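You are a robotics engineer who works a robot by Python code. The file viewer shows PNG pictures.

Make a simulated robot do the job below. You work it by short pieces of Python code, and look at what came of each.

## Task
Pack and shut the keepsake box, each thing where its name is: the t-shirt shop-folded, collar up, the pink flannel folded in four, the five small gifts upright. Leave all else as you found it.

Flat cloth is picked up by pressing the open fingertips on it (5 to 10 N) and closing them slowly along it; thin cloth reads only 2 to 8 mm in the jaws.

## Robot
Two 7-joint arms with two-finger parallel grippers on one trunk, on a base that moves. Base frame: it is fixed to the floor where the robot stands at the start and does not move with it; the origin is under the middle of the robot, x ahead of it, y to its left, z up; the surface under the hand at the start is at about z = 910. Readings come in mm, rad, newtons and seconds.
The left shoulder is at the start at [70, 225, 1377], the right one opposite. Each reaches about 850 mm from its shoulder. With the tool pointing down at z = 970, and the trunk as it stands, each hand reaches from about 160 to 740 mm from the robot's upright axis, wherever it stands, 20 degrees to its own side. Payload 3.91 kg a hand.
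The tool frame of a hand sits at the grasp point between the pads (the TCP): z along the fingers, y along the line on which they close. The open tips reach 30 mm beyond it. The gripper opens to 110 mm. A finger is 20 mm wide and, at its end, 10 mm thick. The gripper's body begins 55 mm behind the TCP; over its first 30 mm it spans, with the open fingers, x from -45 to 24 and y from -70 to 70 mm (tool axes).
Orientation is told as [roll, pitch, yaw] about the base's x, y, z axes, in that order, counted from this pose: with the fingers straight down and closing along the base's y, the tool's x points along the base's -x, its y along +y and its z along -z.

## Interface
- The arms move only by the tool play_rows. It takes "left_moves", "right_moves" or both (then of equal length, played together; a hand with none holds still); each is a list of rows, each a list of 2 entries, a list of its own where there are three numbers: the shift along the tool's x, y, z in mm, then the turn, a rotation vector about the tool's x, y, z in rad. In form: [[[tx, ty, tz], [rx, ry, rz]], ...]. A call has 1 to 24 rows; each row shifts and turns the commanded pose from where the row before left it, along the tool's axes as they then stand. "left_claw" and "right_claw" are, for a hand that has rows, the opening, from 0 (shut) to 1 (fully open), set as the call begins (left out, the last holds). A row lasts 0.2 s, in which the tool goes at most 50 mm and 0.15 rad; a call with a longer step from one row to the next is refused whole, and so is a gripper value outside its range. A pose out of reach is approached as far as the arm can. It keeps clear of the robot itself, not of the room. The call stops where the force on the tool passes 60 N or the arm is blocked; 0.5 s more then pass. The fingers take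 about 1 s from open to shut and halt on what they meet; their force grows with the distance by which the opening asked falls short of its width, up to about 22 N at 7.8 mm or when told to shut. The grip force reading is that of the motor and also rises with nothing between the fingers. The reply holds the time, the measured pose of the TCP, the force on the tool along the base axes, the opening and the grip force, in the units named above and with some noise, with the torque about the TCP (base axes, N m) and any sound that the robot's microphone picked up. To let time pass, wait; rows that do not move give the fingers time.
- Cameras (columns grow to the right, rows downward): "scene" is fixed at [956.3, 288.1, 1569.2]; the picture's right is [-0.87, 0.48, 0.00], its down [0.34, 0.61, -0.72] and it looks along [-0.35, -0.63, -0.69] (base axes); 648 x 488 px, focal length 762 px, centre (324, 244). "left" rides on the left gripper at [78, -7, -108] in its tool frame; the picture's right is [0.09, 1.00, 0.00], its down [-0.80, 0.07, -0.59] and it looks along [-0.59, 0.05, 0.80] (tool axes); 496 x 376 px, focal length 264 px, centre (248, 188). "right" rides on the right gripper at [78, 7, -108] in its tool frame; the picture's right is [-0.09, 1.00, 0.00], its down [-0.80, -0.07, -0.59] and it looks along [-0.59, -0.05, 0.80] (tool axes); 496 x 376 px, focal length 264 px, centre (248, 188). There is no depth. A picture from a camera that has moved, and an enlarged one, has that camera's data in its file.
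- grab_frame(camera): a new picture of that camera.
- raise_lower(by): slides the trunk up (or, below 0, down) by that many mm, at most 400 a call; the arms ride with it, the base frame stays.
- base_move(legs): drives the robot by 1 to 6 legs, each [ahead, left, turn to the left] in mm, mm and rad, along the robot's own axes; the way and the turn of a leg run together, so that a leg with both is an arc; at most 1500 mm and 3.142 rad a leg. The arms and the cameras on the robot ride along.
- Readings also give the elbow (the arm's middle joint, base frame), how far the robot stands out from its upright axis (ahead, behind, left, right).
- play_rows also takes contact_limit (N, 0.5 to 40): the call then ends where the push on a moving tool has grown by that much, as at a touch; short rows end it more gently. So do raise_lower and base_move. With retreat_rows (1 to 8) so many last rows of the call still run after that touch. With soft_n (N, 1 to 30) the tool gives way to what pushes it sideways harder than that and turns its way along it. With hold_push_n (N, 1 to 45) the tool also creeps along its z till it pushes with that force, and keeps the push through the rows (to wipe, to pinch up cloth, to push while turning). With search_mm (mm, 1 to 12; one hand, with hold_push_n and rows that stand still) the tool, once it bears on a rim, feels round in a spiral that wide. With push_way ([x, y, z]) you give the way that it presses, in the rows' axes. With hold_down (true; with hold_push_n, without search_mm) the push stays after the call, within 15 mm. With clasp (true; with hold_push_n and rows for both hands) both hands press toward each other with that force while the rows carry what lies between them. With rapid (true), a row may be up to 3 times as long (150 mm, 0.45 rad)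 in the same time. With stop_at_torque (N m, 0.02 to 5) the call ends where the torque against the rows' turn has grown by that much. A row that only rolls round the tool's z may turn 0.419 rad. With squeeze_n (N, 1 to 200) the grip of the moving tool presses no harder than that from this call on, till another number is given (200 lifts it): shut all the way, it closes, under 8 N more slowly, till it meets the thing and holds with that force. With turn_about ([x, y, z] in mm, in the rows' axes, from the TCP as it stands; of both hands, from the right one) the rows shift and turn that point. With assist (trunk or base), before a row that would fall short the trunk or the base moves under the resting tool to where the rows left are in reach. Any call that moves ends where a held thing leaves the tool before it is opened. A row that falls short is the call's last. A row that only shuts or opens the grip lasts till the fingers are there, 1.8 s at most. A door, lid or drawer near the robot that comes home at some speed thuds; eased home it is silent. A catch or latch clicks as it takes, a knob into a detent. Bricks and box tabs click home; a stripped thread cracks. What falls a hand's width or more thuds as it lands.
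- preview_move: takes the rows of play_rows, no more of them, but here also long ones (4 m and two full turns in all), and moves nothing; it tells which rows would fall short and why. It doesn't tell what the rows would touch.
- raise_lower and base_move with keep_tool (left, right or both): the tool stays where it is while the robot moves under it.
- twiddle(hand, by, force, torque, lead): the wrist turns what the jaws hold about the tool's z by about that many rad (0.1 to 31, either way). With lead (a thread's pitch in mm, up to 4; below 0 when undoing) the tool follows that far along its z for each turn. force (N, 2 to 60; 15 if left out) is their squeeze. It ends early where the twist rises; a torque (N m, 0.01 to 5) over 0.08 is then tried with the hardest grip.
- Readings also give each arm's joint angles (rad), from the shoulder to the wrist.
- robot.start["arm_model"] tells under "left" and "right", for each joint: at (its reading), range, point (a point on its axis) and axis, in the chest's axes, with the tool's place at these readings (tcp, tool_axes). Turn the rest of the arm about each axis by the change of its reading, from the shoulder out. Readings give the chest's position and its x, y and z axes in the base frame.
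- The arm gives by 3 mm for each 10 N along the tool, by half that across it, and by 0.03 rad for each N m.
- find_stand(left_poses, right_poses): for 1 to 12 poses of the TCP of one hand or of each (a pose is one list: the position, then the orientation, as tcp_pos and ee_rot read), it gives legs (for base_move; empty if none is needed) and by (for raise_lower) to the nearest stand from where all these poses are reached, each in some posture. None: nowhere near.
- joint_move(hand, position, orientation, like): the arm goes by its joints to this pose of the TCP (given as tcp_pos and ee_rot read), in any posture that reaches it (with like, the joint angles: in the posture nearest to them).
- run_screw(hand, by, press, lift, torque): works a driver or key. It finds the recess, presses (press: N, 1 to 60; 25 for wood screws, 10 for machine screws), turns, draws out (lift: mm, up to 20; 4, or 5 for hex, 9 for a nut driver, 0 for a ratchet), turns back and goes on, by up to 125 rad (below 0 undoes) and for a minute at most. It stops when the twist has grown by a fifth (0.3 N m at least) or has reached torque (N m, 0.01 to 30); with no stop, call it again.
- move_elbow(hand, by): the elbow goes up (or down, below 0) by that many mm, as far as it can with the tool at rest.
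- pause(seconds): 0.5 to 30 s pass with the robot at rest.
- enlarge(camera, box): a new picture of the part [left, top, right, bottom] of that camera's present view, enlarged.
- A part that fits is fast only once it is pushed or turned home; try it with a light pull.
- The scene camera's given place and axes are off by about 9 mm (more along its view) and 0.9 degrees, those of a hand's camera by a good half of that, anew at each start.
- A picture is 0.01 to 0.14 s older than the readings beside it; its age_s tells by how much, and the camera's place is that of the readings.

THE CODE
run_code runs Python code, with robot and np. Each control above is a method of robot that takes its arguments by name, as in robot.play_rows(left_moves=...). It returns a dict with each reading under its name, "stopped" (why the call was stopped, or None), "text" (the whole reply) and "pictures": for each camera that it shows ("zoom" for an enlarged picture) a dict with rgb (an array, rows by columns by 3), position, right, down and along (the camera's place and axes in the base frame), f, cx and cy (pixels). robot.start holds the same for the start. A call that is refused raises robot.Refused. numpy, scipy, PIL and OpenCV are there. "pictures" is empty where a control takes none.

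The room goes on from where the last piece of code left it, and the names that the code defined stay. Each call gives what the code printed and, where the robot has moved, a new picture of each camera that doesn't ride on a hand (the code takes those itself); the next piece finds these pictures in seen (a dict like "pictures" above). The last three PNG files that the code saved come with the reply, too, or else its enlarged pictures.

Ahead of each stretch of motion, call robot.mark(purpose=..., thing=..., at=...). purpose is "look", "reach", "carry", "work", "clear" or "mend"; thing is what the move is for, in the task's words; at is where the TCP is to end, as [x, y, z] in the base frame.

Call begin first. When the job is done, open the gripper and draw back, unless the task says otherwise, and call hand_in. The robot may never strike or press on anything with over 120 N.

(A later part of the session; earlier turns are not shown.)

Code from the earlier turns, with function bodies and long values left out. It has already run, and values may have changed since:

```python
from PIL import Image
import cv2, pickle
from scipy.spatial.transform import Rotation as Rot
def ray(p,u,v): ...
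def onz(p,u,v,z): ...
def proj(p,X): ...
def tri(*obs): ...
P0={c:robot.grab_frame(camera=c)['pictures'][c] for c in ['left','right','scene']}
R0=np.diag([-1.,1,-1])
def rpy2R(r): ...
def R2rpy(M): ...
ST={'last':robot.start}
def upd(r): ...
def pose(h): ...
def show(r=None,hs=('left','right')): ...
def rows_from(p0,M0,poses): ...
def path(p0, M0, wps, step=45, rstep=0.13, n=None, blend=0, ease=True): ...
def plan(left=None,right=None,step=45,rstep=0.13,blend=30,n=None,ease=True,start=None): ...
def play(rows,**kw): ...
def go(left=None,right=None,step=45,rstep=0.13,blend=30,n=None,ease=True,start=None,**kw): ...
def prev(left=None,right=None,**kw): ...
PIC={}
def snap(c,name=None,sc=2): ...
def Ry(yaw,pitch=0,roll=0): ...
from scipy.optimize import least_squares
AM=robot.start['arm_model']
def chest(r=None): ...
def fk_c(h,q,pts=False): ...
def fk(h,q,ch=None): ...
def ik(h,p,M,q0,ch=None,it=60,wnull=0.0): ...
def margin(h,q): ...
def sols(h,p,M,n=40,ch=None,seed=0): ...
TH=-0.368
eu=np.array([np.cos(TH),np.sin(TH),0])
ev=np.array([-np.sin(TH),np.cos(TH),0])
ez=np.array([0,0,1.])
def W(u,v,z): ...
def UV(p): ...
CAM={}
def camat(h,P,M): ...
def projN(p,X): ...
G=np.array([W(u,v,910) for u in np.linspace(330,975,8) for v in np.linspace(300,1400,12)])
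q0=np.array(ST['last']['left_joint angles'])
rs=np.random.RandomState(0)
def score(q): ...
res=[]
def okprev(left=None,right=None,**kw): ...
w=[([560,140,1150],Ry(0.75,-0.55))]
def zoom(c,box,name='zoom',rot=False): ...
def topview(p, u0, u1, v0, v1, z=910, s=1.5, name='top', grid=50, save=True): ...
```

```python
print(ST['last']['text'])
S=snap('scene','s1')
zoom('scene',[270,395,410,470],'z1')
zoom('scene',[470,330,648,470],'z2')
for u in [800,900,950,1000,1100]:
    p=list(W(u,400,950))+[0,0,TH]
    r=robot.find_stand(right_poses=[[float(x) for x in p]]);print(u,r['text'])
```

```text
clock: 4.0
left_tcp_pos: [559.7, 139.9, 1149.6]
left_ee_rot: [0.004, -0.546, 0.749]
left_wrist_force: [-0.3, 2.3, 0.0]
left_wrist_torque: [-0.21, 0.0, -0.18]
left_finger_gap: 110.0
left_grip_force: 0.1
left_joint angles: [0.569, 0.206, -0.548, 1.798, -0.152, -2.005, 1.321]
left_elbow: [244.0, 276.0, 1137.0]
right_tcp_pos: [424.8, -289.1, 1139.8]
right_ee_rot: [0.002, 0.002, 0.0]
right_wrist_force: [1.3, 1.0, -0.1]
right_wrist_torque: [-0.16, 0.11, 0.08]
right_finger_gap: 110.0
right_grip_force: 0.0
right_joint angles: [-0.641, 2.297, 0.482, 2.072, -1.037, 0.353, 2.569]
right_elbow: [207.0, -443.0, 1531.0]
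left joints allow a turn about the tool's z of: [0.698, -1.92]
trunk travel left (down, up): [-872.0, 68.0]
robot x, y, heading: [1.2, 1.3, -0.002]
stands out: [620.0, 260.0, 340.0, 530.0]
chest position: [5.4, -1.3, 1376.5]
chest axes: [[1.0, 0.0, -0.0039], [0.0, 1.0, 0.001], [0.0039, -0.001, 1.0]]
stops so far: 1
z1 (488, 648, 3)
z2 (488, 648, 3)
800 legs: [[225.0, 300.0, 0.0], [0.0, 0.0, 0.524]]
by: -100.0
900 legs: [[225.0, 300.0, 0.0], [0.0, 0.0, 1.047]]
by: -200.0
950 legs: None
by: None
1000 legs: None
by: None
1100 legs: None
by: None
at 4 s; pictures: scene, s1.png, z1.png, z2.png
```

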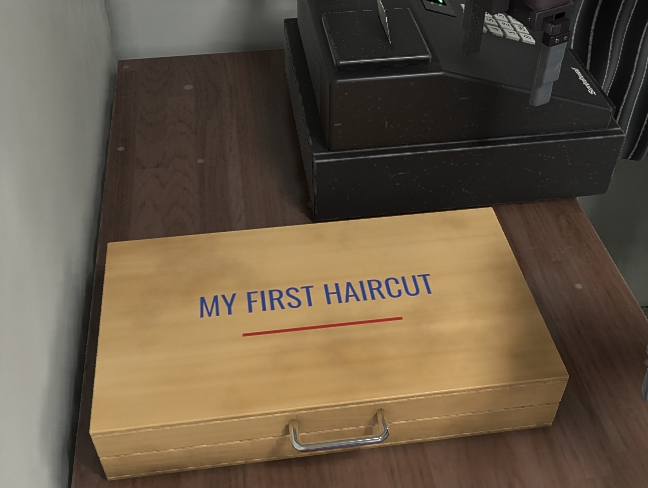

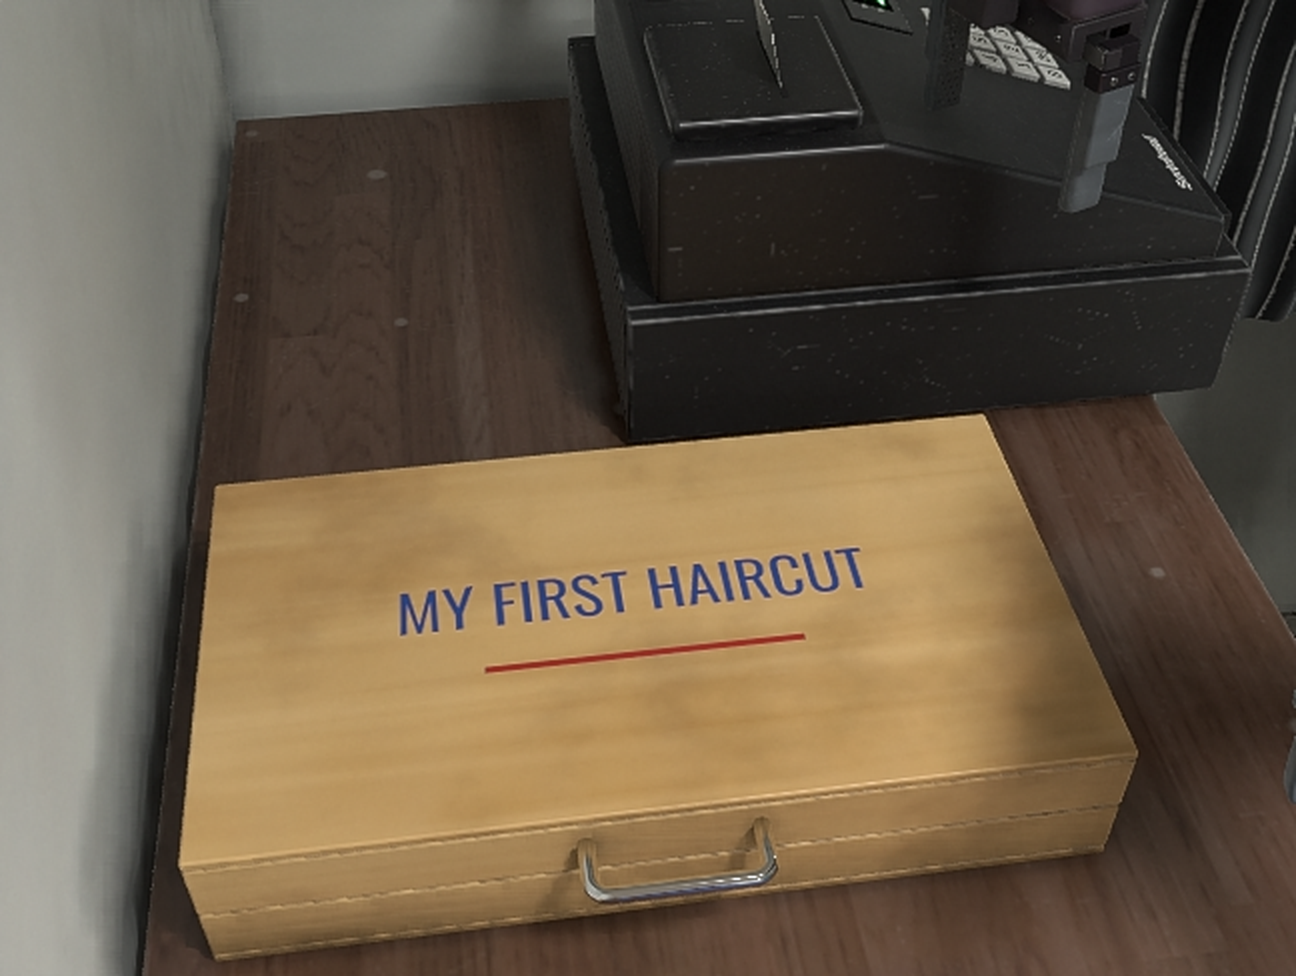

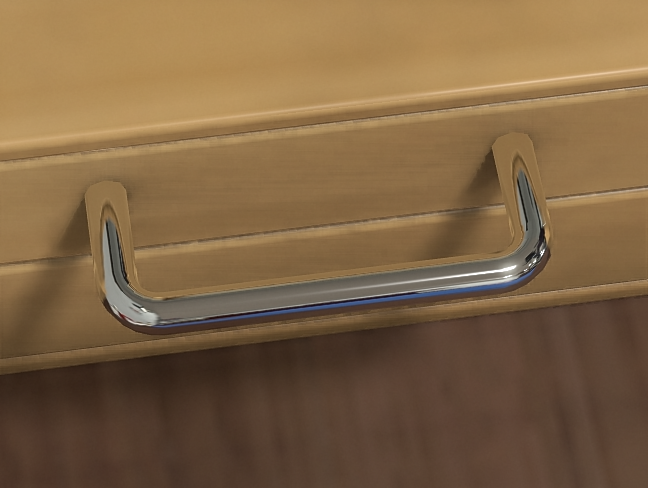

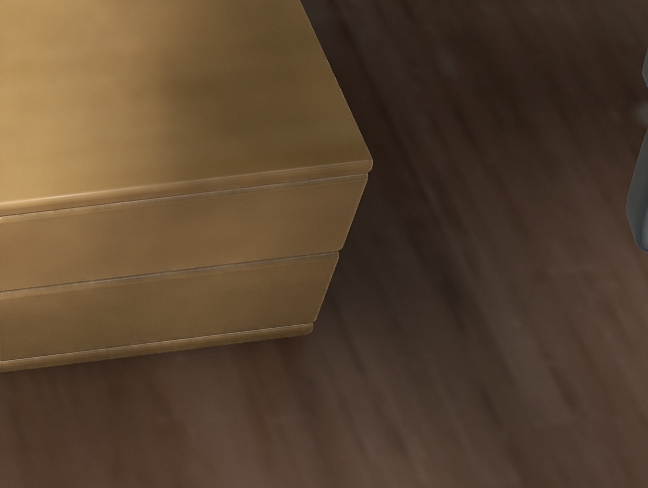

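```python
PIC['L0']=P0['left'];PIC['R0']=P0['right']
CAMOF={'L0':'left','R0':'right','l1':'left','l2':'left','s1':'scene'}
CORR={'left':np.zeros(6),'right':np.zeros(6),'scene':np.zeros(6)}
def fix(p,c,corr=None):
    x=(corr or CORR)[c];A=np.c_[p['right'],p['down'],p['along']];B=A@Rot.from_rotvec(x[3:]).as_matrix()
    q=dict(p);q['position']=np.array(p['position'])+A@x[:3];q['right'],q['down'],q['along']=B.T;return q
def z2full(pz,pf,u,v):
    o,d=ray(pz,u,v);return proj(pf,o+d*500)
OBS={}  # name: list of (picture, u, v) in plain pixels
def ob(n,pic,u,v,sc=2): OBS.setdefault(n,[]).append((pic,u/sc,v/sc))
ob('At','s1',*z2full(PIC['z2'],S,372,160),1);ob('At','L0',305,83);ob('At','l1',305,93)
ob('Ab','s1',*z2full(PIC['z2'],S,311,334),1);ob('Ab','L0',360,57);ob('Ab','l1',358,67);ob('Ab','R0',925,295)
ob('Bt','s1',984,415);ob('Bt','R0',637,257);ob('Bb','R0',610,208)
ob('Ct','s1',179,865);ob('Cb','s1',218,960);ob('Dt','s1',216,487)
ob('sl2','L0',972,167);ob('sl2','l1',910,173);ob('sl2','l2',627,86)
ob('ap','L0',880,232);ob('ap','l1',833,231);ob('ap','l2',558,84)
ob('c1','L0',506,302);ob('c1','l1',490,292)
ob('c2','L0',457,432);ob('c2','l1',445,414)
ob('ap2','l1',598,542);ob('ap2','l2',254,218)
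ob('h1','s1',*z2full(PIC['z1'],S,513,148),1);ob('h1','L0',232,464);ob('h1','l1',243,439)
ob('h2','s1',*z2full(PIC['z1'],S,106,197),1);ob('h2','l1',213,527)
ONT={'Ab':0,'Bb':0,'Cb':0,'sl2':2,'ap':2,'c1':2,'c2':2,'ap2':2}
VERT=[('At','Ab'),('Bt','Bb'),('Ct','Cb')];SAMEZ=[('At','Bt'),('At','Ct'),('At','Dt'),('h1','h2')]
ZT=[910.,3.]
def ba(verbose=True):
    names=list(OBS);X0=[]
    for n in names:
        o=OBS[n];p,u,v=o[0];X0.append(onz(PIC[p],u,v,910 if n in ONT else 970))
    def unpack(x): return {c:x[6*i:6*i+6]*[1,1,1,.001,.001,.001] for i,c in enumerate(['left','right','scene'])},x[18],dict(zip(names,x[19:].reshape(-1,3)))
    def f(x):
        co,zt,X=unpack(x);r=[];F={p:fix(PIC[p],CAMOF[p],co) for p in CAMOF}
        for n in names:
            for p,u,v in OBS[n]: r+=list((proj(F[p],X[n])-[u,v])/0.7)
            if n in ONT: r.append((X[n][2]-zt-ONT[n])/0.7)
        for a,b in VERT: r+=list((X[a]-X[b])[:2]/0.7)
        for a,b in SAMEZ: r.append((X[a]-X[b])[2]/0.5)
        r+=list(x[:12]/np.tile([3,3,3,6,6,6],2))+list(x[12:18]/[6,6,9,10,10,10]);r.append((zt-ZT[0])/ZT[1])
        return np.array(r)
    s=least_squares(f,np.r_[np.zeros(18),910,np.ravel(X0)],loss='soft_l1')
    co,zt,X=unpack(s.x);CORR.update(co)
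    if verbose:
        print('zt',zt,s.x[:18].reshape(3,6))
        for n in names: print(n,UV(X[n]),[(p,(proj(fix(PIC[p],CAMOF[p]),X[n])-[u,v]).round(1).tolist()) for p,u,v in OBS[n]])
    return X
X=ba()
zz=X['h1'][2]
print([UV(onz(fix(PIC['z1'],'scene'),u,v,zz)) for u,v in [(170,315),(490,275),(330,279),(330,312)]])
print([UV(onz(fix(PIC['l1'],'left'),u/2,v/2,zz)) for u,v in [(283,465),(267,520)]])
print('hinge',[UV(onz(fix(PIC['R0'],'right'),565/2,348/2,z)) for z in (942,946,950)])
print('seam',[UV(onz(fix(PIC['z2'],'scene'),340,251,z)) for z in (942,946,950)])
```

```text
zt 910.9951006011751 [[  1.9  -2.8   4.1  -0.3   4.   -0.1]
 [ -3.7   5.4   2.2  -2.8  -9.8   4.5]
 [ -3.8  -3.1  18.8  14.2 -19.5   1.8]]
At [523.1 201.2 990.3] [('s1', [-0.1, 0.2]), ('L0', [-1.3, -0.2]), ('l1', [1.3, 0.9])]
Ab [524.1 201.5 911. ] [('s1', [0.1, -0.2]), ('L0', [0.2, -0.8]), ('l1', [0.1, 0.1]), ('R0', [-0.2, 0.2])]
Bt [525.  -39.2 990.3] [('s1', [-0.0, 0.0]), ('R0', [-0.2, 0.3])]
Bb [525.4 -39.3 911.1] [('R0', [0.3, -0.5])]
Ct [954.  203.1 990.4] [('s1', [0.1, 0.0])]
Cb [953.9 203.2 910.9] [('s1', [-0.1, -0.0])]
Dt [957.7 -39.7 990.3] [('s1', [0.0, -0.0])]
sl2 [445.4 457.6 913. ] [('L0', [-0.2, 0.2]), ('l1', [0.7, 0.0]), ('l2', [-0.2, -0.5])]
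ap [484.1 445.6 913. ] [('L0', [-0.0, -0.2]), ('l1', [-0.7, -0.1]), ('l2', [0.3, 1.6])]
c1 [596.  302.2 913. ] [('L0', [-0.3, -0.3]), ('l1', [0.3, 0.3])]
c2 [690.  315.7 913. ] [('L0', [-0.3, -0.5]), ('l1', [0.4, 0.5])]
ap2 [760.1 481.7 913. ] [('l1', [0.0, -0.0]), ('l2', [-0.0, 0.0])]
h1 [698.4 208.5 978.8] [('s1', [0.0, 0.1]), ('L0', [0.7, -0.1]), ('l1', [-2.1, 0.1])]
h2 [777.9 208.6 978.7] [('s1', [-0.0, -0.1]), ('l1', [0.1, 0.0])]
[array([768.5, 236.1, 978.8]), array([707.8, 235.7, 978.8]), array([737.8, 232.5, 978.8]), array([738.8, 239.5, 978.8])]
[array([707.2, 233.3, 978.8]), array([757.2, 235.7, 978.8])]
hinge [array([617.5, -40.2, 942. ]), array([615.1, -41.5, 946. ]), array([612.7, -42.8, 950. ])]
seam [array([520., 196., 942.]), array([521.8, 198.6, 946. ]), array([523.5, 201.2, 950. ])]
at 4 s; pictures: none, as the robot has not moved
```

```python
def base_to(u,v,head,do=True,**kw):
    x,y,h=ST['last']['robot x, y, heading'];D=W(u,v,0)[:2]-[x,y];t=head-h
    a=-(h+t/2);d=np.array([[np.cos(a),-np.sin(a)],[np.sin(a),np.cos(a)]])@D/np.sinc(t/2/np.pi)
    leg=[float(d[0]),float(d[1]),float(t)];print('leg',leg)
    if do:
        r=upd(robot.base_move(legs=[leg],**kw));x,y,h=r['robot x, y, heading'];print('base uv',UV([x,y,0]),h-TH);return r
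Fl=fix(PIC['l2'],'left')
print('machine',[UV(onz(Fl,u/2,v/2,911)) for u,v in [(500,333),(410,346)]],[UV(onz(Fl,498/2,437/2,z)) for z in (1080,1100,1120,1140)])
print('edge',[UV(onz(Fl,u/2,v/2,911)) for u,v in [(789,5),(752,364)]],UV(onz(fix(S,'scene'),1160/2,400/2,911)),UV(onz(fix(S,'scene'),1294/2,630/2,911)))
print([UV(onz(fix(PIC['z1'],'scene'),513,148,z)) for z in (968,972,976)])
robot.mark(purpose='reach',thing='the keepsake box lid',at=[float(x) for x in W(505,205,1140)])
r=base_to(80,495,TH);print(r['text'])
snap('left','l3');snap('right','r3')
```

```text
machine [array([637.1, 745.6, 911. ]), array([761.1, 746.8, 911. ])] [array([ 580.9,  612.9, 1080. ]), array([ 554.6,  546.9, 1100. ]), array([ 528.2,  481. , 1120. ]), array([ 501.8,  415. , 1140. ])]
edge [array([360., 440., 911.]), array([354.9, 921. , 911. ])] [ 369.6 -126.4  911. ] [369.3  76.6 911. ]
[array([696.7, 201.1, 968. ]), array([697.3, 203.8, 972. ]), array([697.9, 206.5, 976. ])]
leg [168.7442974277005, 473.3149889421381, -0.366]
base uv [ 77.9 491.1   0. ] 0.010000000000000009
clock: 7.4
left_tcp_pos: [820.3, 364.9, 1149.1]
left_ee_rot: [-0.005, -0.548, 0.395]
left_wrist_force: [2.1, 2.6, 0.2]
left_wrist_torque: [-0.25, 0.14, -0.02]
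left_finger_gap: 110.0
left_grip_force: 0.1
left_joint angles: [0.567, 0.209, -0.546, 1.801, -0.15, -1.998, 1.323]
left_elbow: [571.0, 604.0, 1136.0]
right_tcp_pos: [542.8, 10.3, 1139.9]
right_ee_rot: [0.002, 0.003, -0.358]
right_wrist_force: [0.3, -1.1, 0.3]
right_wrist_torque: [0.08, 0.04, 0.23]
right_finger_gap: 110.0
right_grip_force: 0.1
right_joint angles: [-0.641, 2.297, 0.482, 2.072, -1.035, 0.353, 2.571]
right_elbow: [285.0, -58.0, 1531.0]
trunk travel left (down, up): [-872.0, 68.0]
robot x, y, heading: [249.4, 430.2, -0.358]
stands out: [620.0, 260.0, 340.0, 520.0]
chest position: [251.0, 426.9, 1376.5]
chest axes: [[0.9364, -0.3509, -0.0043], [0.3509, 0.9364, 0.0003], [0.0039, -0.0018, 1.0]]
stops so far: 1
at 7 s; pictures: scene, l3.png, r3.png
```

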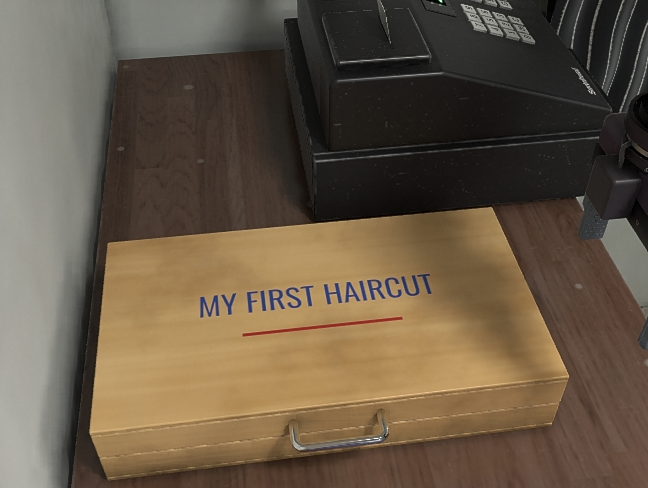

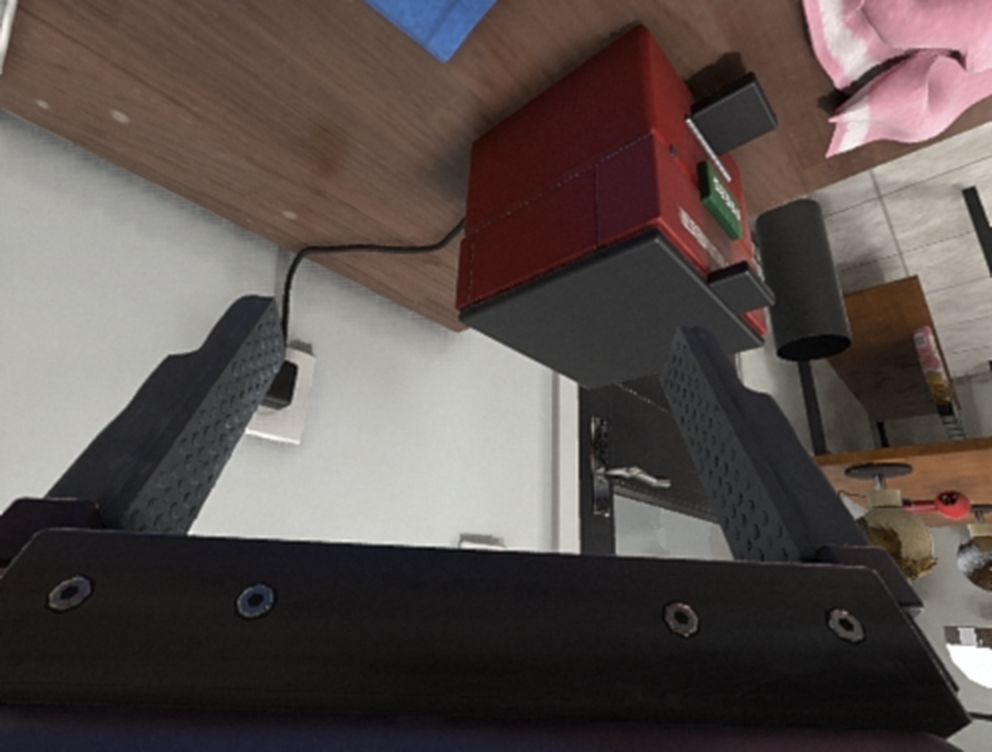

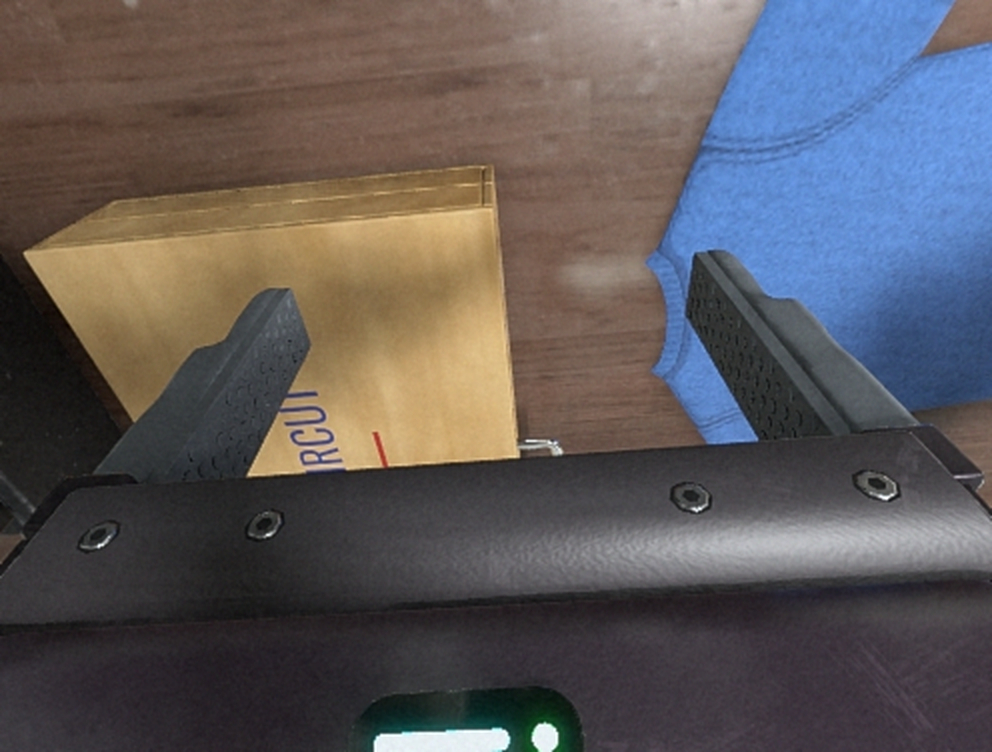

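```python
CAMOF.update(r3='right',l3='left')
ob('At','r3',496,207);ob('Ab','r3',493,165);ob('Bt','r3',24,252);ob('Bb','r3',113,201)
ob('ap','r3',922,56);ob('c1','r3',645,263);ob('c2','r3',652,371)
ob('hf','l2',411,325);ob('hf','l3',444,62);ONT['hf']=2
ob('mb','l2',500,333);ob('mb','l3',640,22);ONT['mb']=1
ob('mt','l2',498,441);ob('mt','l3',660,233)
X=ba()
print([UV(onz(fix(PIC['z1'],'scene'),513,148,z)) for z in (968,972,976)])
for zz in (968,972):
  print([UV(onz(fix(PIC['z1'],'scene'),u,v,zz)) for u,v in [(170,315),(490,275),(330,279),(330,312)]],UV(onz(fix(PIC['r3'],'right'),559/2,450/2,zz)))
def Ruv(yaw=0,fwd=0,left=0):
    # yaw about the tool's own axis first, then fingers leaned toward the wall (fwd) and toward the left (left)
    return Rot.from_euler('z',TH).as_matrix()@Rot.from_euler('x',left).as_matrix()@Rot.from_euler('y',-fwd).as_matrix()@Rot.from_euler('z',yaw).as_matrix()@R0
def track(h,poses,q,ch=None,verbose=True,every=1):
    out=[]
    for i,(p,M) in enumerate(poses):
        q,e=ik(h,p,M,q,ch);out.append((q,e))
        if verbose and (i%every==0 or i==len(poses)-1): print(UV(p),q.round(2).tolist(),'m',round(margin(h,q).min(),2),'e',round(e,1),'el',UV(fk(h,q,ch)[2][3]))
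    return out
HG=np.array([-41.5,950.]);BAR=np.array([231.5,970.])
def lidpose(a,fwd=0.4,left=0,depth=14):
    d=BAR-HG;b=HG+np.array([[np.cos(a),-np.sin(a)],[np.sin(a),np.cos(a)]])@d
    M=Ruv(0,fwd,left);return W(738,b[0],b[1])-M[:,2]*(30-depth),M
track('right',[lidpose(a) for a in np.radians(np.arange(0,116,15))],[0.6,0.1,0,1.2,0,-1.4,0]);
```

```text
zt 915.7589921367489 [[  3.2  -7.5   5.7  -0.8   1.8   1.2]
 [ -1.4   4.4   4.4  -1.4   1.7   5. ]
 [  1.2  -2.3  21.6  15.5 -18.1  -3.7]]
At [518.1 202.6 994. ] [('s1', [0.2, 0.3]), ('L0', [-1.3, -0.1]), ('l1', [1.6, 1.2]), ('r3', [-1.4, 0.2])]
Ab [519.1 202.6 915.8] [('s1', [-0.1, -0.6]), ('L0', [0.6, -1.2]), ('l1', [0.4, 0.0]), ('R0', [-0.3, 0.2]), ('r3', [0.2, 0.2])]
Bt [521. -36. 994.] [('s1', [-0.2, 0.1]), ('R0', [0.0, 0.2]), ('r3', [-0.0, -0.2])]
Bb [521.2 -35.9 915.9] [('R0', [-0.1, -0.8]), ('r3', [0.2, 0.2])]
Ct [945.  207.2 994.1] [('s1', [0.3, 0.0])]
Cb [944.7 207.2 915.7] [('s1', [-0.3, -0.0])]
Dt [949.5 -33.  994. ] [('s1', [-0.0, -0.0])]
sl2 [444.1 449.7 917.7] [('L0', [0.2, 0.2]), ('l1', [0.2, 0.1]), ('l2', [-0.3, -0.6])]
ap [481.4 437.6 917.8] [('L0', [0.1, -0.4]), ('l1', [-1.4, -0.3]), ('l2', [0.3, 1.2]), ('r3', [0.2, 0.3])]
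c1 [589.2 299.3 917.8] [('L0', [-0.4, -0.2]), ('l1', [0.0, 0.3]), ('r3', [0.4, -0.3])]
c2 [680.1 312.2 917.8] [('L0', [-0.4, -0.3]), ('l1', [0.2, 0.4]), ('r3', [0.2, -0.2])]
ap2 [748.2 472.5 917.8] [('l1', [-0.1, -0.1]), ('l2', [0.1, 0.1])]
h1 [691.6 208.  978. ] [('s1', [-0.0, 0.4]), ('L0', [0.5, -0.1]), ('l1', [-2.2, -0.1])]
h2 [770.8 208.2 977.9] [('s1', [0.1, -0.2]), ('l1', [0.2, 0.3])]
hf [721.3 676.3 917.8] [('l2', [-1.2, 0.1]), ('l3', [0.3, -0.1])]
mb [627.6 726.8 916.8] [('l2', [0.8, 0.0]), ('l3', [-0.2, 0.0])]
mt [ 630.4  737.  1042.1] [('l2', [0.1, -0.0]), ('l3', [-0.0, 0.0])]
[array([689.9, 200.9, 968. ]), array([690.5, 203.6, 972. ]), array([691.2, 206.3, 976. ])]
[array([761. , 229.6, 968. ]), array([699.3, 228.7, 968. ]), array([729.8, 225.7, 968. ]), array([730.8, 232.8, 968. ])] [709.4 235.1 968. ]
[array([761.2, 232.1, 972. ]), array([699.9, 231.2, 972. ]), array([730.2, 228.2, 972. ]), array([731.2, 235.3, 972. ])] [705.4 234.7 972. ]
[731.8 231.5 984.7] [0.47, 0.02, 0.1, 1.27, -0.05, -1.34, -0.04] m 0.42 e 0.1 el [ 300.6  259.2 1118.7]
[ 731.8  217.  1054.7] [0.53, 0.02, 0.14, 1.39, -0.07, -1.52, -0.05] m 0.43 e 0.1 el [ 314.4  257.7 1127.5]
[ 731.8  184.9 1118.6] [0.62, 0.04, 0.21, 1.44, -0.11, -1.66, -0.1] m 0.35 e 0.1 el [ 336.6  251.4 1144.2]
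[ 731.8  137.4 1171.9] [0.73, 0.08, 0.31, 1.42, -0.14, -1.76, -0.17] m 0.24 e 0.2 el [ 361.3  236.9 1168.3]
[ 731.8   77.7 1211.2] [0.86, 0.16, 0.4, 1.33, -0.17, -1.81, -0.26] m 0.19 e 0.2 el [ 382.1  212.2 1197.8]
[ 731.8    9.8 1233.6] [0.97, 0.28, 0.47, 1.17, -0.2, -1.8, -0.34] m 0.21 e 0.0 el [ 394.4  178.1 1231. ]
[ 731.8  -61.5 1237.7] [1.09, 0.42, 0.5, 0.92, -0.22, -1.72, -0.41] m 0.29 e 0.0 el [ 395.7  137.2 1268.3]
[ 731.8 -131.5 1223.3] [1.27, 0.6, 0.43, 0.51, -0.21, -1.52, -0.5] m 0.47 e 0.3 el [ 385.4   91.1 1323.9]
at 7 s; pictures: none, as the robot has not moved
```

```python
qa=np.array(ST['last']['right_joint angles'])
pp=W(675,232,1105);MM=Ruv(0,0.4)
for q0 in ([0.5,0.05,0.1,1.5,0,-1.6,0],[0.6,0.4,-0.2,1.4,-0.6,-1.5,0.6]):
    qb,e=ik('right',pp,MM,q0);print(qb.round(2).tolist(),e)
    for t in np.linspace(0,1,9):
        P,M,J=fk('right',qa+(qb-qa)*t);print('  ',UV(P),(UV(M[:,2])).round(2).tolist(),UV(J[3]))
rows=plan(right=[(pp,MM)]);print(robot.preview_move(**rows)['text'])
```

```text
[0.41, -0.0, 0.11, 1.71, -0.04, -1.72, -0.06] 0.06120765190466302
   [ 497.8  206.8 1142.3] [0.0, 0.0, -1.0] [ 286.4   49.6 1531.8]
   [ 575.8  170.1 1177.7] [0.4, 0.11, -0.91] [ 231.1   -0.8 1486.3]
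   [ 630.9  114.2 1218.9] [0.71, 0.07, -0.7] [ 186.3  -28.7 1419.5]
   [ 657.9   49.3 1244.5] [0.87, -0.08, -0.49] [ 159.6  -31.8 1339.7]
   [ 663.5   -4.4 1238.9] [0.87, -0.29, -0.39] [ 154.9   -9.7 1257.9]
   [ 661.3  -23.7 1201.2] [0.78, -0.44, -0.44] [ 171.5   35.7 1185.5]
   [ 663.4    9.1 1148.1] [0.66, -0.45, -0.6] [ 204.6  100.6 1132.8]
   [ 671.7   98.4 1107.3] [0.53, -0.29, -0.8] [ 245.8  179.6 1106.6]
   [ 675.  232. 1105.] [0.39, -0.0, -0.92] [ 284.8  265.8 1109.9]
[0.48, -0.1, 0.34, 1.65, -0.78, -1.75, 0.45] 0.14767974146023777
   [ 497.8  206.8 1142.3] [0.0, 0.0, -1.0] [ 286.4   49.6 1531.8]
   [ 569.6  155.9 1183.6] [0.37, 0.06, -0.93] [ 228.5   -2.3 1484.7]
   [ 613.3   89.8 1220.8] [0.65, -0.0, -0.76] [ 182.8  -29.9 1414.4]
   [ 630.7   24.  1235.1] [0.78, -0.14, -0.61] [ 157.9  -30.6 1330.8]
   [ 633.4  -21.3 1217.9] [0.79, -0.28, -0.55] [ 157.6   -4.4 1246.6]
   [ 635.8  -27.4 1175.5] [0.72, -0.37, -0.59] [ 180.1   46.3 1174.7]
   [ 646.6   16.1 1127.4] [0.62, -0.34, -0.71] [ 219.   117.  1126.1]
   [ 663.8  107.2 1097.7] [0.51, -0.2, -0.83] [ 263.8  201.3 1107.7]
   [ 674.9  232.  1105. ] [0.39, 0.0, -0.92] [ 302.7  291.4 1121.1]
every row is in reach
at 7 s; pictures: scene
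```

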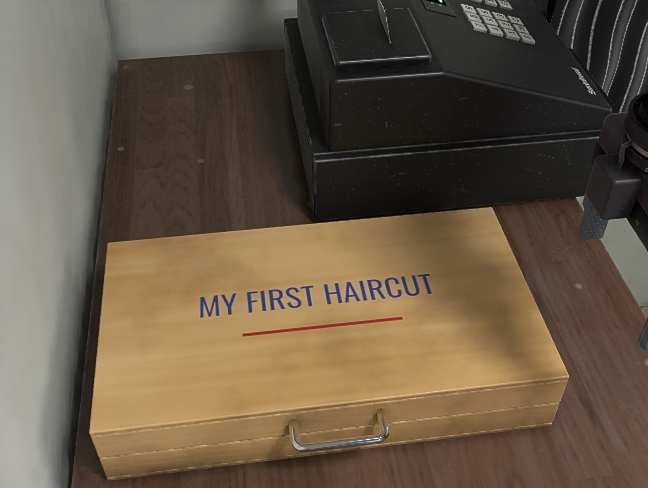

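```python
def fl(a): return [float(x) for x in a]
robot.mark(purpose='reach',thing='the keepsake box lid handle',at=fl(pp))
try:
    r=upd(robot.joint_move(hand='right',position=fl(pp),orientation=fl(R2rpy(MM)),like=[0.43,0.08,0.0,1.7,-0.05,-1.72,0.0]));print(r['text'])
    snap('right','r4')
except robot.Refused as e: print('refused',e)
```

```text
refused it found no way there; nothing moved
at 7 s; pictures: scene
```

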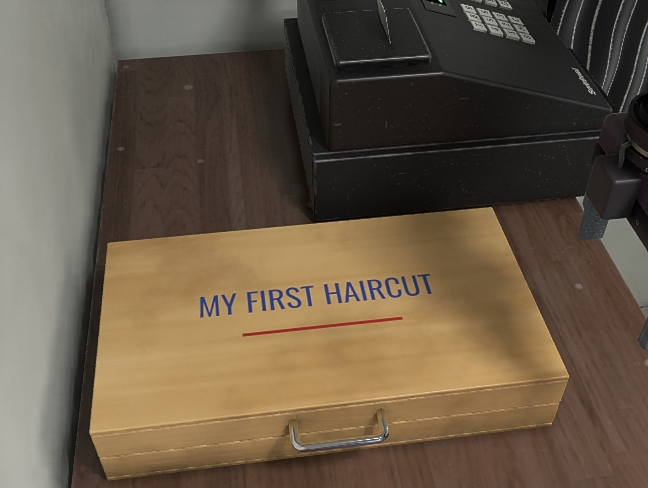

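```python
def jdev(h,qa,qb):
    Ps=np.array([fk(h,qa+(qb-qa)*t)[0] for t in np.linspace(0,1,13)]);a,b=Ps[0],Ps[-1];d=b-a
    t=np.clip((Ps-a)@d/(d@d),0,1);return np.linalg.norm(Ps-a-t[:,None]*d,axis=1).max(),Ps[:,2].min()
for (u,v,z,f,l) in [(675,232,1105,0.4,0),(690,232,1120,0.7,0),(680,160,1120,0.5,0),(680,120,1120,0.5,0)]:
    print(u,v,z,f)
    for q in sols('right',W(u,v,z),Ruv(0,f,l),60):
        d=jdev('right',qa,q)
        if d[0]<260: print('  ',q.round(2).tolist(),round(margin('right',q).min(),2),np.round(d),UV(fk('right',q)[2][3]))
rows=plan(right=[lidpose(0)]+[lidpose(a) for a in np.radians(np.arange(10,106,10))],n=24);print(robot.preview_move(**rows)['text'])
```

```text
675 232 1105 0.4
   [1.37, 0.88, -1.37, 1.56, -1.28, -0.36, 2.16] 0.18 [ 182. 1067.] [ 351.5   49.1 1340.4]
   [2.09, 0.69, -2.44, 1.65, -0.78, 0.03, 2.51] 0.13 [ 135. 1039.] [ 364.2   86.9 1481.7]
   [1.11, 0.81, -0.97, 1.52, -1.44, -0.55, 2.07] 0.03 [ 192. 1074.] [ 348.6   61.1 1289.8]
   [-0.97, 2.54, 0.55, 1.67, -0.66, 0.08, 2.6] 0.03 [   6. 1105.] [ 366.9  106.2 1504.8]
690 232 1120 0.7
   [1.65, 1.01, -1.84, 1.78, -0.83, -0.46, 2.21] 0.64 [ 166. 1077.] [ 325.7   24.8 1386.7]
   [1.27, 1.02, -1.35, 1.76, -0.95, -0.57, 2.07] 0.51 [ 172. 1090.] [ 315.7   21.8 1330.8]
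   [0.36, 0.1, 0.2, 1.76, -0.91, -1.37, 0.75] 0.5 [ 191. 1112.] [ 271.2  233.  1105.3]
   [0.32, 0.02, 0.2, 1.8, -0.6, -1.41, 0.42] 0.43 [ 195. 1116.] [ 260.5  255.6 1098.8]
   [0.89, 0.93, -0.84, 1.74, -1.08, -0.71, 1.9] 0.38 [ 173. 1098.] [ 305.6   35.4 1268. ]
   [0.3, -0.07, 0.12, 1.83, 0.14, -1.42, -0.26] 0.34 [ 225. 1120.] [ 253.8  284.5 1096.6]
   [0.71, 0.83, -0.57, 1.72, -1.15, -0.82, 1.78] 0.31 [ 174. 1100.] [ 300.    54.3 1228.6]
   [0.33, -0.1, 0.08, 1.81, 0.48, -1.41, -0.58] 0.3 [ 255. 1120.] [ 261.1  296.4 1100.5]
   [0.43, 0.3, 0.08, 1.71, -1.21, -1.25, 1.21] 0.25 [ 187. 1105.] [ 285.4  177.8 1125.2]
   [0.54, 0.6, -0.23, 1.71, -1.24, -1.01, 1.57] 0.23 [ 178. 1101.] [ 293.   101.2 1172.6]
   [-1.04, 2.34, 0.67, 1.8, -0.58, -0.32, 2.47] 0.11 [   9. 1119.] [ 343.8   60.9 1474.1]
   [2.1, 0.81, -2.46, 1.8, -0.59, -0.32, 2.46] 0.11 [ 141. 1054.] [ 343.2   59.2 1471.7]
   [-0.89, 2.54, 0.4, 1.82, -0.4, -0.25, 2.64] 0.03 [  11. 1117.] [ 355.1  103.9 1520.6]
680 160 1120 0.5
   [1.63, 1.07, -1.73, 1.62, -1.03, -0.23, 2.08] 0.43 [ 174. 1082.] [ 309.3   13.4 1384.1]
   [0.44, -0.03, 0.34, 1.72, -0.13, -1.65, -0.2] 0.35 [ 259. 1120.] [ 292.4  269.1 1113.9]
   [0.5, -0.06, 0.48, 1.68, -0.64, -1.67, 0.17] 0.34 [ 254. 1120.] [ 305.1  277.2 1121.6]
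   [1.37, 1.08, -1.37, 1.6, -1.14, -0.33, 2.0] 0.32 [ 178. 1094.] [ 306.7   13.2 1349. ]
   [1.11, 1.03, -1.02, 1.58, -1.25, -0.44, 1.92] 0.22 [ 179. 1101.] [ 305.5   19.2 1312.4]
   [-0.95, 2.28, 0.59, 1.68, -0.68, -0.01, 2.35] 0.2 [  13. 1120.] [ 324.3   47.2 1481.4]
   [0.91, 0.94, -0.69, 1.55, -1.36, -0.57, 1.84] 0.11 [ 181. 1106.] [ 306.2   33.  1274. ]
   [2.16, 0.89, -2.5, 1.67, -0.71, -0.03, 2.32] 0.06 [ 147. 1051.] [ 322.5   42.2 1473.5]
   [-1.11, 2.17, 0.85, 1.66, -0.82, -0.09, 2.24] 0.04 [  23. 1120.] [ 317.3   28.2 1445.2]
   [-0.8, 2.54, 0.22, 1.71, -0.37, 0.09, 2.58] 0.03 [  13. 1116.] [ 340.9  100.9 1536.3]
680 120 1120 0.5
   [1.34, 1.13, -1.34, 1.55, -1.12, -0.28, 1.9] 0.35 [ 169. 1099.] [ 291.2    4.  1349. ]
   [1.14, 1.1, -1.05, 1.53, -1.2, -0.36, 1.83] 0.27 [ 168. 1106.] [ 290.6    7.8 1322.7]
   [-0.83, 2.36, 0.31, 1.65, -0.48, 0.1, 2.39] 0.21 [  16. 1119.] [ 320.8   60.2 1509.8]
   [0.9, 1.01, -0.69, 1.5, -1.31, -0.5, 1.74] 0.15 [ 168. 1112.] [ 291.9   20.  1283.6]
   [2.17, 0.96, -2.53, 1.63, -0.7, 0.01, 2.22] 0.04 [ 147. 1049.] [ 307.4   28.4 1466.5]
right hand would fall short: row 7, 8, 9 (row 7: joint 1, 2 at its end (1 is at the shoulder); short by 13.0 mm and 0.017 rad; another posture of the arm reaches the last pose; with assist the robot looks for a place from which the rows are in reach)
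at 7 s; pictures: scene
```

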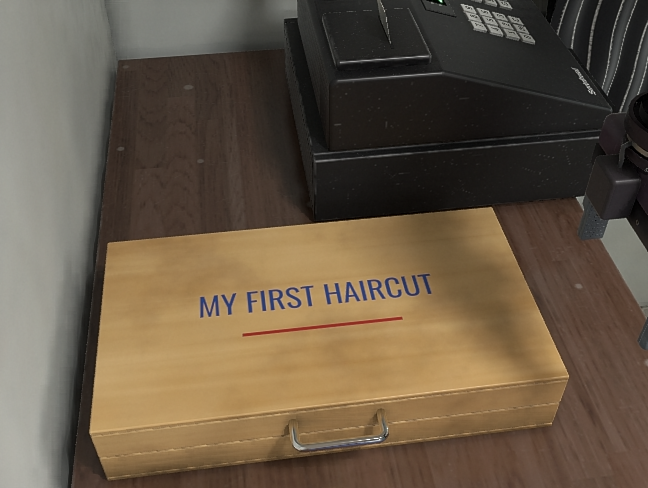

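```python
pp=W(690,232,1115);MM=Ruv(0,0.68)
for like in ([0.36,0.1,0.2,1.76,-0.85,-1.38,0.68],[0.43,0.3,0.08,1.71,-1.21,-1.25,1.21]):
    robot.mark(purpose='reach',thing='the keepsake box lid handle',at=fl(pp))
    try:
        r=upd(robot.joint_move(hand='right',position=fl(pp),orientation=fl(R2rpy(MM)),like=like));print(r['text'])
        snap('right','r4');break
    except robot.Refused as e: print('refused',e)
```

```text
clock: 13.1
left_tcp_pos: [819.6, 364.8, 1149.4]
left_ee_rot: [-0.005, -0.548, 0.395]
left_wrist_force: [1.4, 1.3, 0.9]
left_wrist_torque: [0.04, 0.23, 0.04]
left_finger_gap: 110.0
left_grip_force: 0.1
left_joint angles: [0.565, 0.209, -0.548, 1.803, -0.15, -1.998, 1.325]
left_elbow: [570.0, 604.0, 1137.0]
right_tcp_pos: [727.2, -32.2, 1115.1]
right_ee_rot: [0.0, -0.681, -0.367]
right_wrist_force: [2.3, -0.5, -0.5]
right_wrist_torque: [0.11, 0.12, 0.22]
right_finger_gap: 110.0
right_grip_force: 0.1
right_joint angles: [0.353, 0.07, 0.218, 1.777, -0.885, -1.401, 0.698]
right_elbow: [337.0, 128.0, 1103.0]
trunk travel left (down, up): [-872.0, 68.0]
robot x, y, heading: [249.4, 430.3, -0.36]
stands out: [640.0, 260.0, 340.0, 360.0]
chest position: [250.7, 426.9, 1377.1]
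chest axes: [[0.9364, -0.351, -0.0041], [0.351, 0.9364, 0.0004], [0.0037, -0.0018, 1.0]]
stops so far: 1
at 13 s; pictures: scene, r4.png
```

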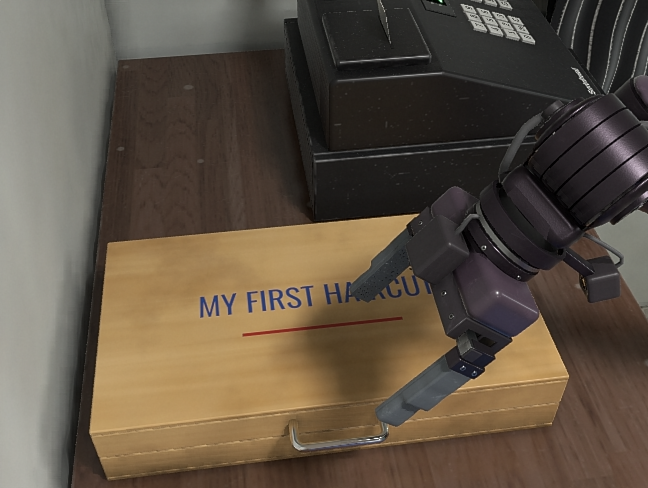

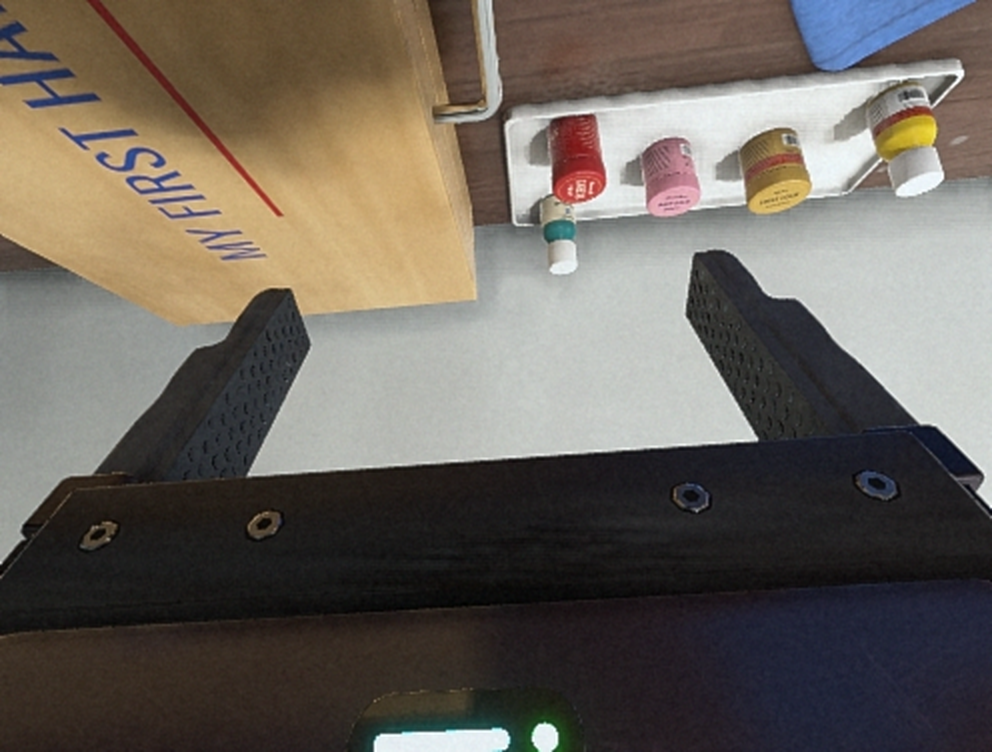

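```python
zoom('right',[255,45,375,140],'g1',True)
zoom('right',[360,25,490,125],'g2',True)
S4=snap('scene','s4')
pz=zoom('scene',[330,270,450,440],'z3')
P,M=pose('right')
for s in (1,-1):
    print([proj(fix(pz,'scene'),P+M@np.array([x,s*y,30])).round(0).tolist() for x,y in [(-10,55),(10,55),(-10,65),(10,65)]])
```

```text
g1 (376, 496, 3)
g2 (376, 496, 3)
z3 (488, 648, 3)
[[274.0, 404.0], [333.0, 426.0], [281.0, 438.0], [340.0, 460.0]]
[[208.0, 81.0], [261.0, 105.0], [203.0, 56.0], [255.0, 80.0]]
at 13 s; pictures: g2.png, s4.png, z3.png
```

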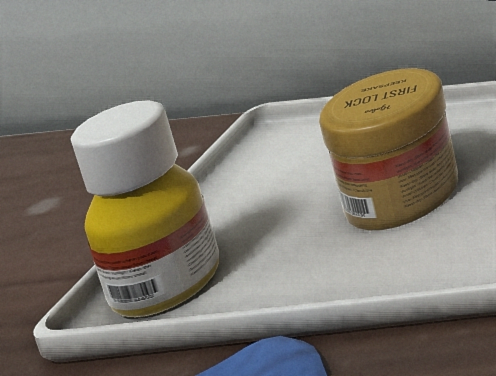

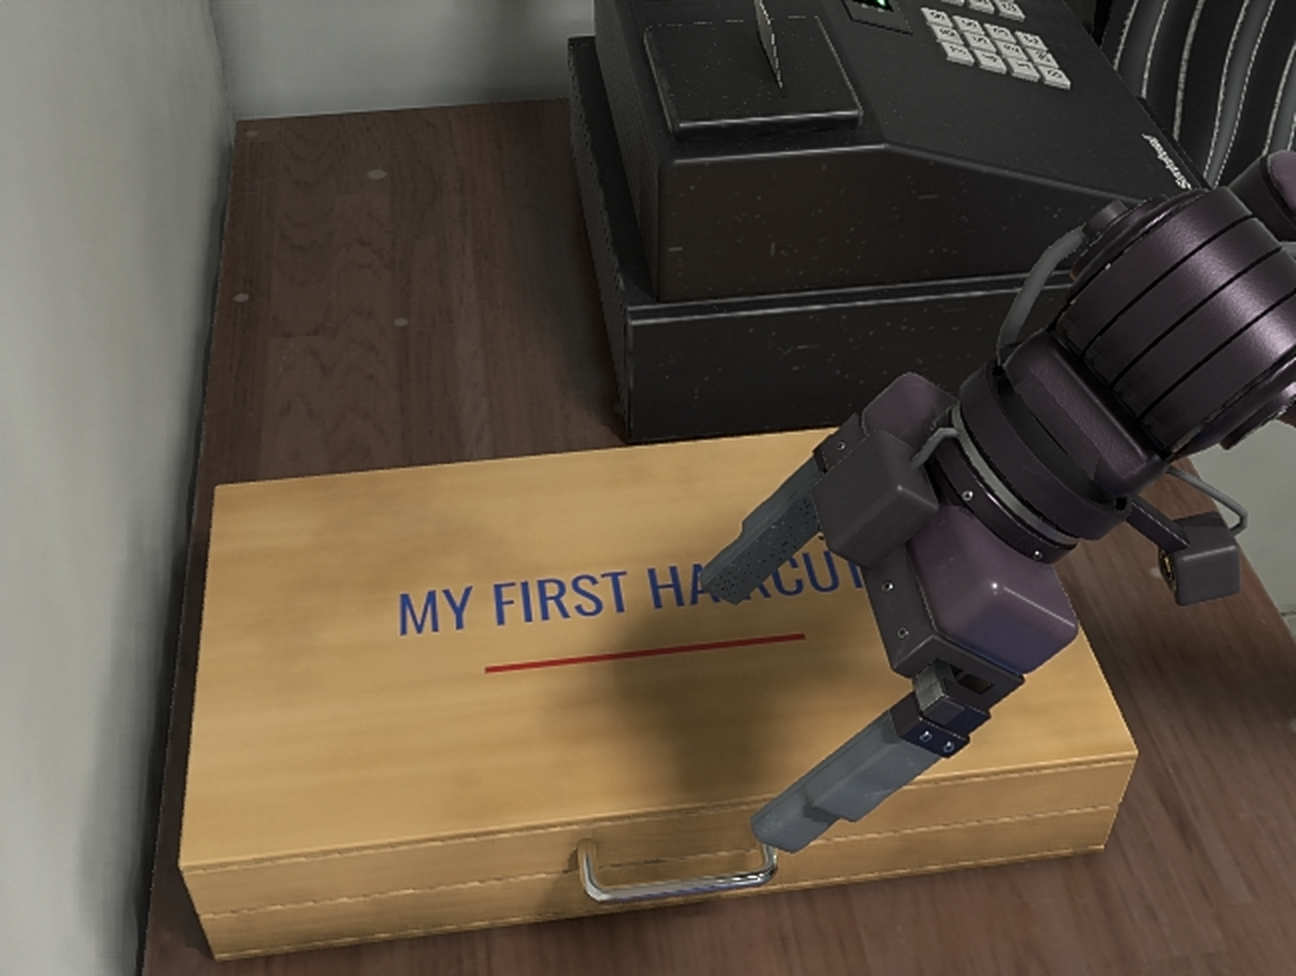

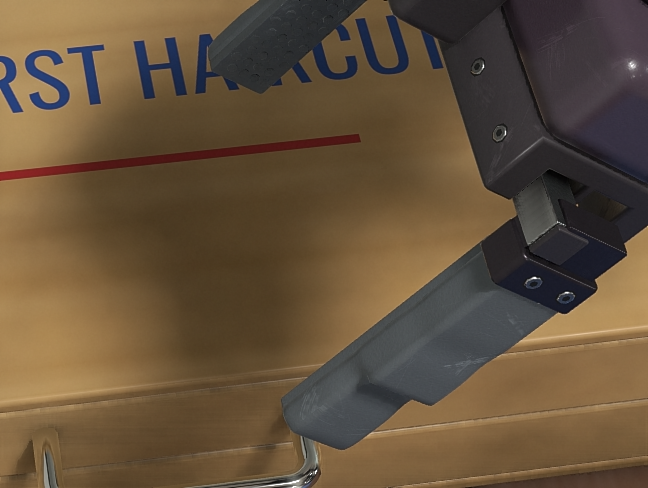

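View /workdir/runs/start0/g1.png

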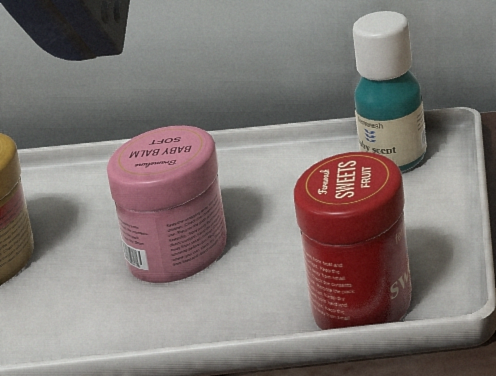

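```python
KNOWN=[]
def known(pic,X,u,v): KNOWN.append((pic,np.array(X),u,v))
known('s1',P+M@np.array([0,-55,30]),*z2full(pz,S,235.5,81))
known('s1',P+M@np.array([0,62,30]),*z2full(pz,S,315,433))
CAMOF.update(r4='right')
ob('Ct','r4',476,299);ob('Dt','r4',180,324);ob('h2','r4',437,113)
ob('rl','s1',486,670);ob('rl','r4',280,214);ob('rl2','s1',804,636);ob('rl2','r3',376,432);ob('rl2','l1',0,338)
SAMEZ+=[('At','rl'),('At','rl2')]
ob('fs','r4',828,71);ob('fs','l2',122,200);ONT['fs']=2;del OBS['fs']
def ba(verbose=True,only=None):
    names=list(OBS);X0=[]
    for n in names:
        o=OBS[n];p,u,v=o[0];X0.append(onz(PIC[p],u,v,910 if n in ONT else 970))
    def unpack(x): return {c:x[6*i:6*i+6]*[1,1,1,.001,.001,.001] for i,c in enumerate(['left','right','scene'])},x[18],dict(zip(names,x[19:].reshape(-1,3)))
    def f(x):
        co,zt,X=unpack(x);r=[];F={p:fix(PIC[p],CAMOF[p],co) for p in CAMOF}
        for n in names:
            for p,u,v in OBS[n]: r+=list((proj(F[p],X[n])-[u,v])/0.7)
            if n in ONT: r.append((X[n][2]-zt-ONT[n])/0.7)
        for p,Y,u,v in KNOWN: r+=list((proj(F[p],Y)-[u,v])/1.0)
        for a,b in VERT: r+=list((X[a]-X[b])[:2]/0.7)
        for a,b in SAMEZ: r.append((X[a]-X[b])[2]/0.5)
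        r+=list(x[:12]/np.tile([3,3,3,6,6,6],2))+list(x[12:18]/[6,6,9,10,10,10]);r.append((zt-ZT[0])/ZT[1])
        return np.array(r)
    s=least_squares(f,np.r_[np.zeros(18),910,np.ravel(X0)],loss='soft_l1')
    co,zt,X=unpack(s.x);CORR.update(co)
    if verbose:
        print('zt',zt,s.x[:18].reshape(3,6))
        for n in (only or names): print(n,UV(X[n]),[(p,(proj(fix(PIC[p],CAMOF[p]),X[n])-[u,v]).round(1).tolist()) for p,u,v in OBS[n]])
        print([(proj(fix(PIC[p],CAMOF[p]),Y)-[u,v]) for p,Y,u,v in KNOWN])
    return X
X=ba()
print([UV(onz(fix(PIC['z1'],'scene'),513,148,z)) for z in (968,972,976)])
for zz in (968,972,976):
  print([UV(onz(fix(PIC['z1'],'scene'),u,v,zz)) for u,v in [(170,315),(490,275),(330,279),(330,312)]],[UV(onz(fix(PIC['r4'],'right'),u/2,v/2,zz)) for u,v in [(483,30),(492,80)]])
```

```text
zt 911.9408283999312 [[  3.7 -10.2   8.1  -0.2   2.6   4.8]
 [ -0.8   2.1   6.5   0.2   1.6   4.9]
 [ -4.2  -2.5  23.6  11.1 -10.8  -6.8]]
At [516.8 203.  991. ] [('s1', [1.0, 0.1]), ('L0', [-1.6, 0.1]), ('l1', [1.2, 1.5]), ('r3', [-1.6, 0.1])]
Ab [517.9 203.1 912. ] [('s1', [-0.1, -0.7]), ('L0', [0.5, -1.1]), ('l1', [0.3, 0.2]), ('R0', [-0.3, 0.1]), ('r3', [0.1, -0.0])]
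Bt [520.1 -35.5 990.8] [('s1', [-0.1, -0.3]), ('R0', [0.1, 0.4]), ('r3', [-0.1, -0.2])]
Bb [520.2 -35.6 912.2] [('R0', [-0.1, -0.7]), ('r3', [0.3, 0.2])]
Ct [944.9 208.  991. ] [('s1', [0.3, -0.2]), ('r4', [0.6, -0.1])]
Cb [944.5 208.  911.8] [('s1', [-0.4, -0.1])]
Dt [948.2 -29.8 990.9] [('s1', [0.1, 0.1]), ('r4', [-0.1, 0.4])]
sl2 [443.2 451.1 913.9] [('L0', [0.2, 0.2]), ('l1', [0.2, 0.1]), ('l2', [-0.2, -1.0])]
ap [480.5 438.8 913.9] [('L0', [0.1, -0.4]), ('l1', [-1.4, -0.3]), ('l2', [0.3, 0.8]), ('r3', [0.3, 0.5])]
c1 [588.2 299.8 913.9] [('L0', [-0.4, -0.1]), ('l1', [0.1, 0.4]), ('r3', [0.2, -0.4])]
c2 [679.1 312.6 913.9] [('L0', [-0.3, -0.2]), ('l1', [0.3, 0.5]), ('r3', [-0.0, -0.3])]
ap2 [747.3 473.1 913.9] [('l1', [0.2, -0.2]), ('l2', [-0.2, 0.1])]
h1 [691.4 207.8 973. ] [('s1', [-0.1, 0.6]), ('L0', [0.4, -0.2]), ('l1', [-2.3, -0.1])]
h2 [770.8 208.  972.8] [('s1', [0.2, -0.1]), ('l1', [0.2, 0.3]), ('r4', [-0.1, 0.3])]
hf [721.1 678.  913.9] [('l2', [-1.3, 0.3]), ('l3', [0.3, -0.2])]
mb [627.6 728.8 912.9] [('l2', [0.7, 0.1]), ('l3', [-0.2, 0.0])]
mt [ 631.1  739.5 1037.9] [('l2', [-0.0, 0.0]), ('l3', [0.0, -0.0])]
rl [809.8 117.  991.1] [('s1', [-0.1, 0.1]), ('r4', [-0.1, -0.2])]
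rl2 [655.4 115.9 991.5] [('s1', [-0.7, 0.4]), ('r3', [0.1, -0.1]), ('l1', [0.0, -0.7])]
[array([0.7, 1.3]), array([-0.6, -0.7])]
[array([690.4, 203.9, 968. ]), array([691.1, 206.5, 972. ]), array([691.8, 209.2, 976. ])]
[array([761.4, 232.4, 968. ]), array([699.9, 231.5, 968. ]), array([730.3, 228.5, 968. ]), array([731.3, 235.6, 968. ])] [array([734.8, 232.6, 968. ]), array([759.8, 234.3, 968. ])]
[array([761.5, 234.8, 972. ]), array([700.5, 234. , 972. ]), array([730.7, 231. , 972. ]), array([731.7, 238. , 972. ])] [array([731.2, 232.8, 972. ]), array([755.6, 234.4, 972. ])]
[array([761.7, 237.3, 976. ]), array([701.1, 236.4, 976. ]), array([731.1, 233.5, 976. ]), array([732.1, 240.4, 976. ])] [array([727.6, 232.9, 976. ]), array([751.5, 234.5, 976. ])]
at 13 s; pictures: none, as the robot has not moved
```

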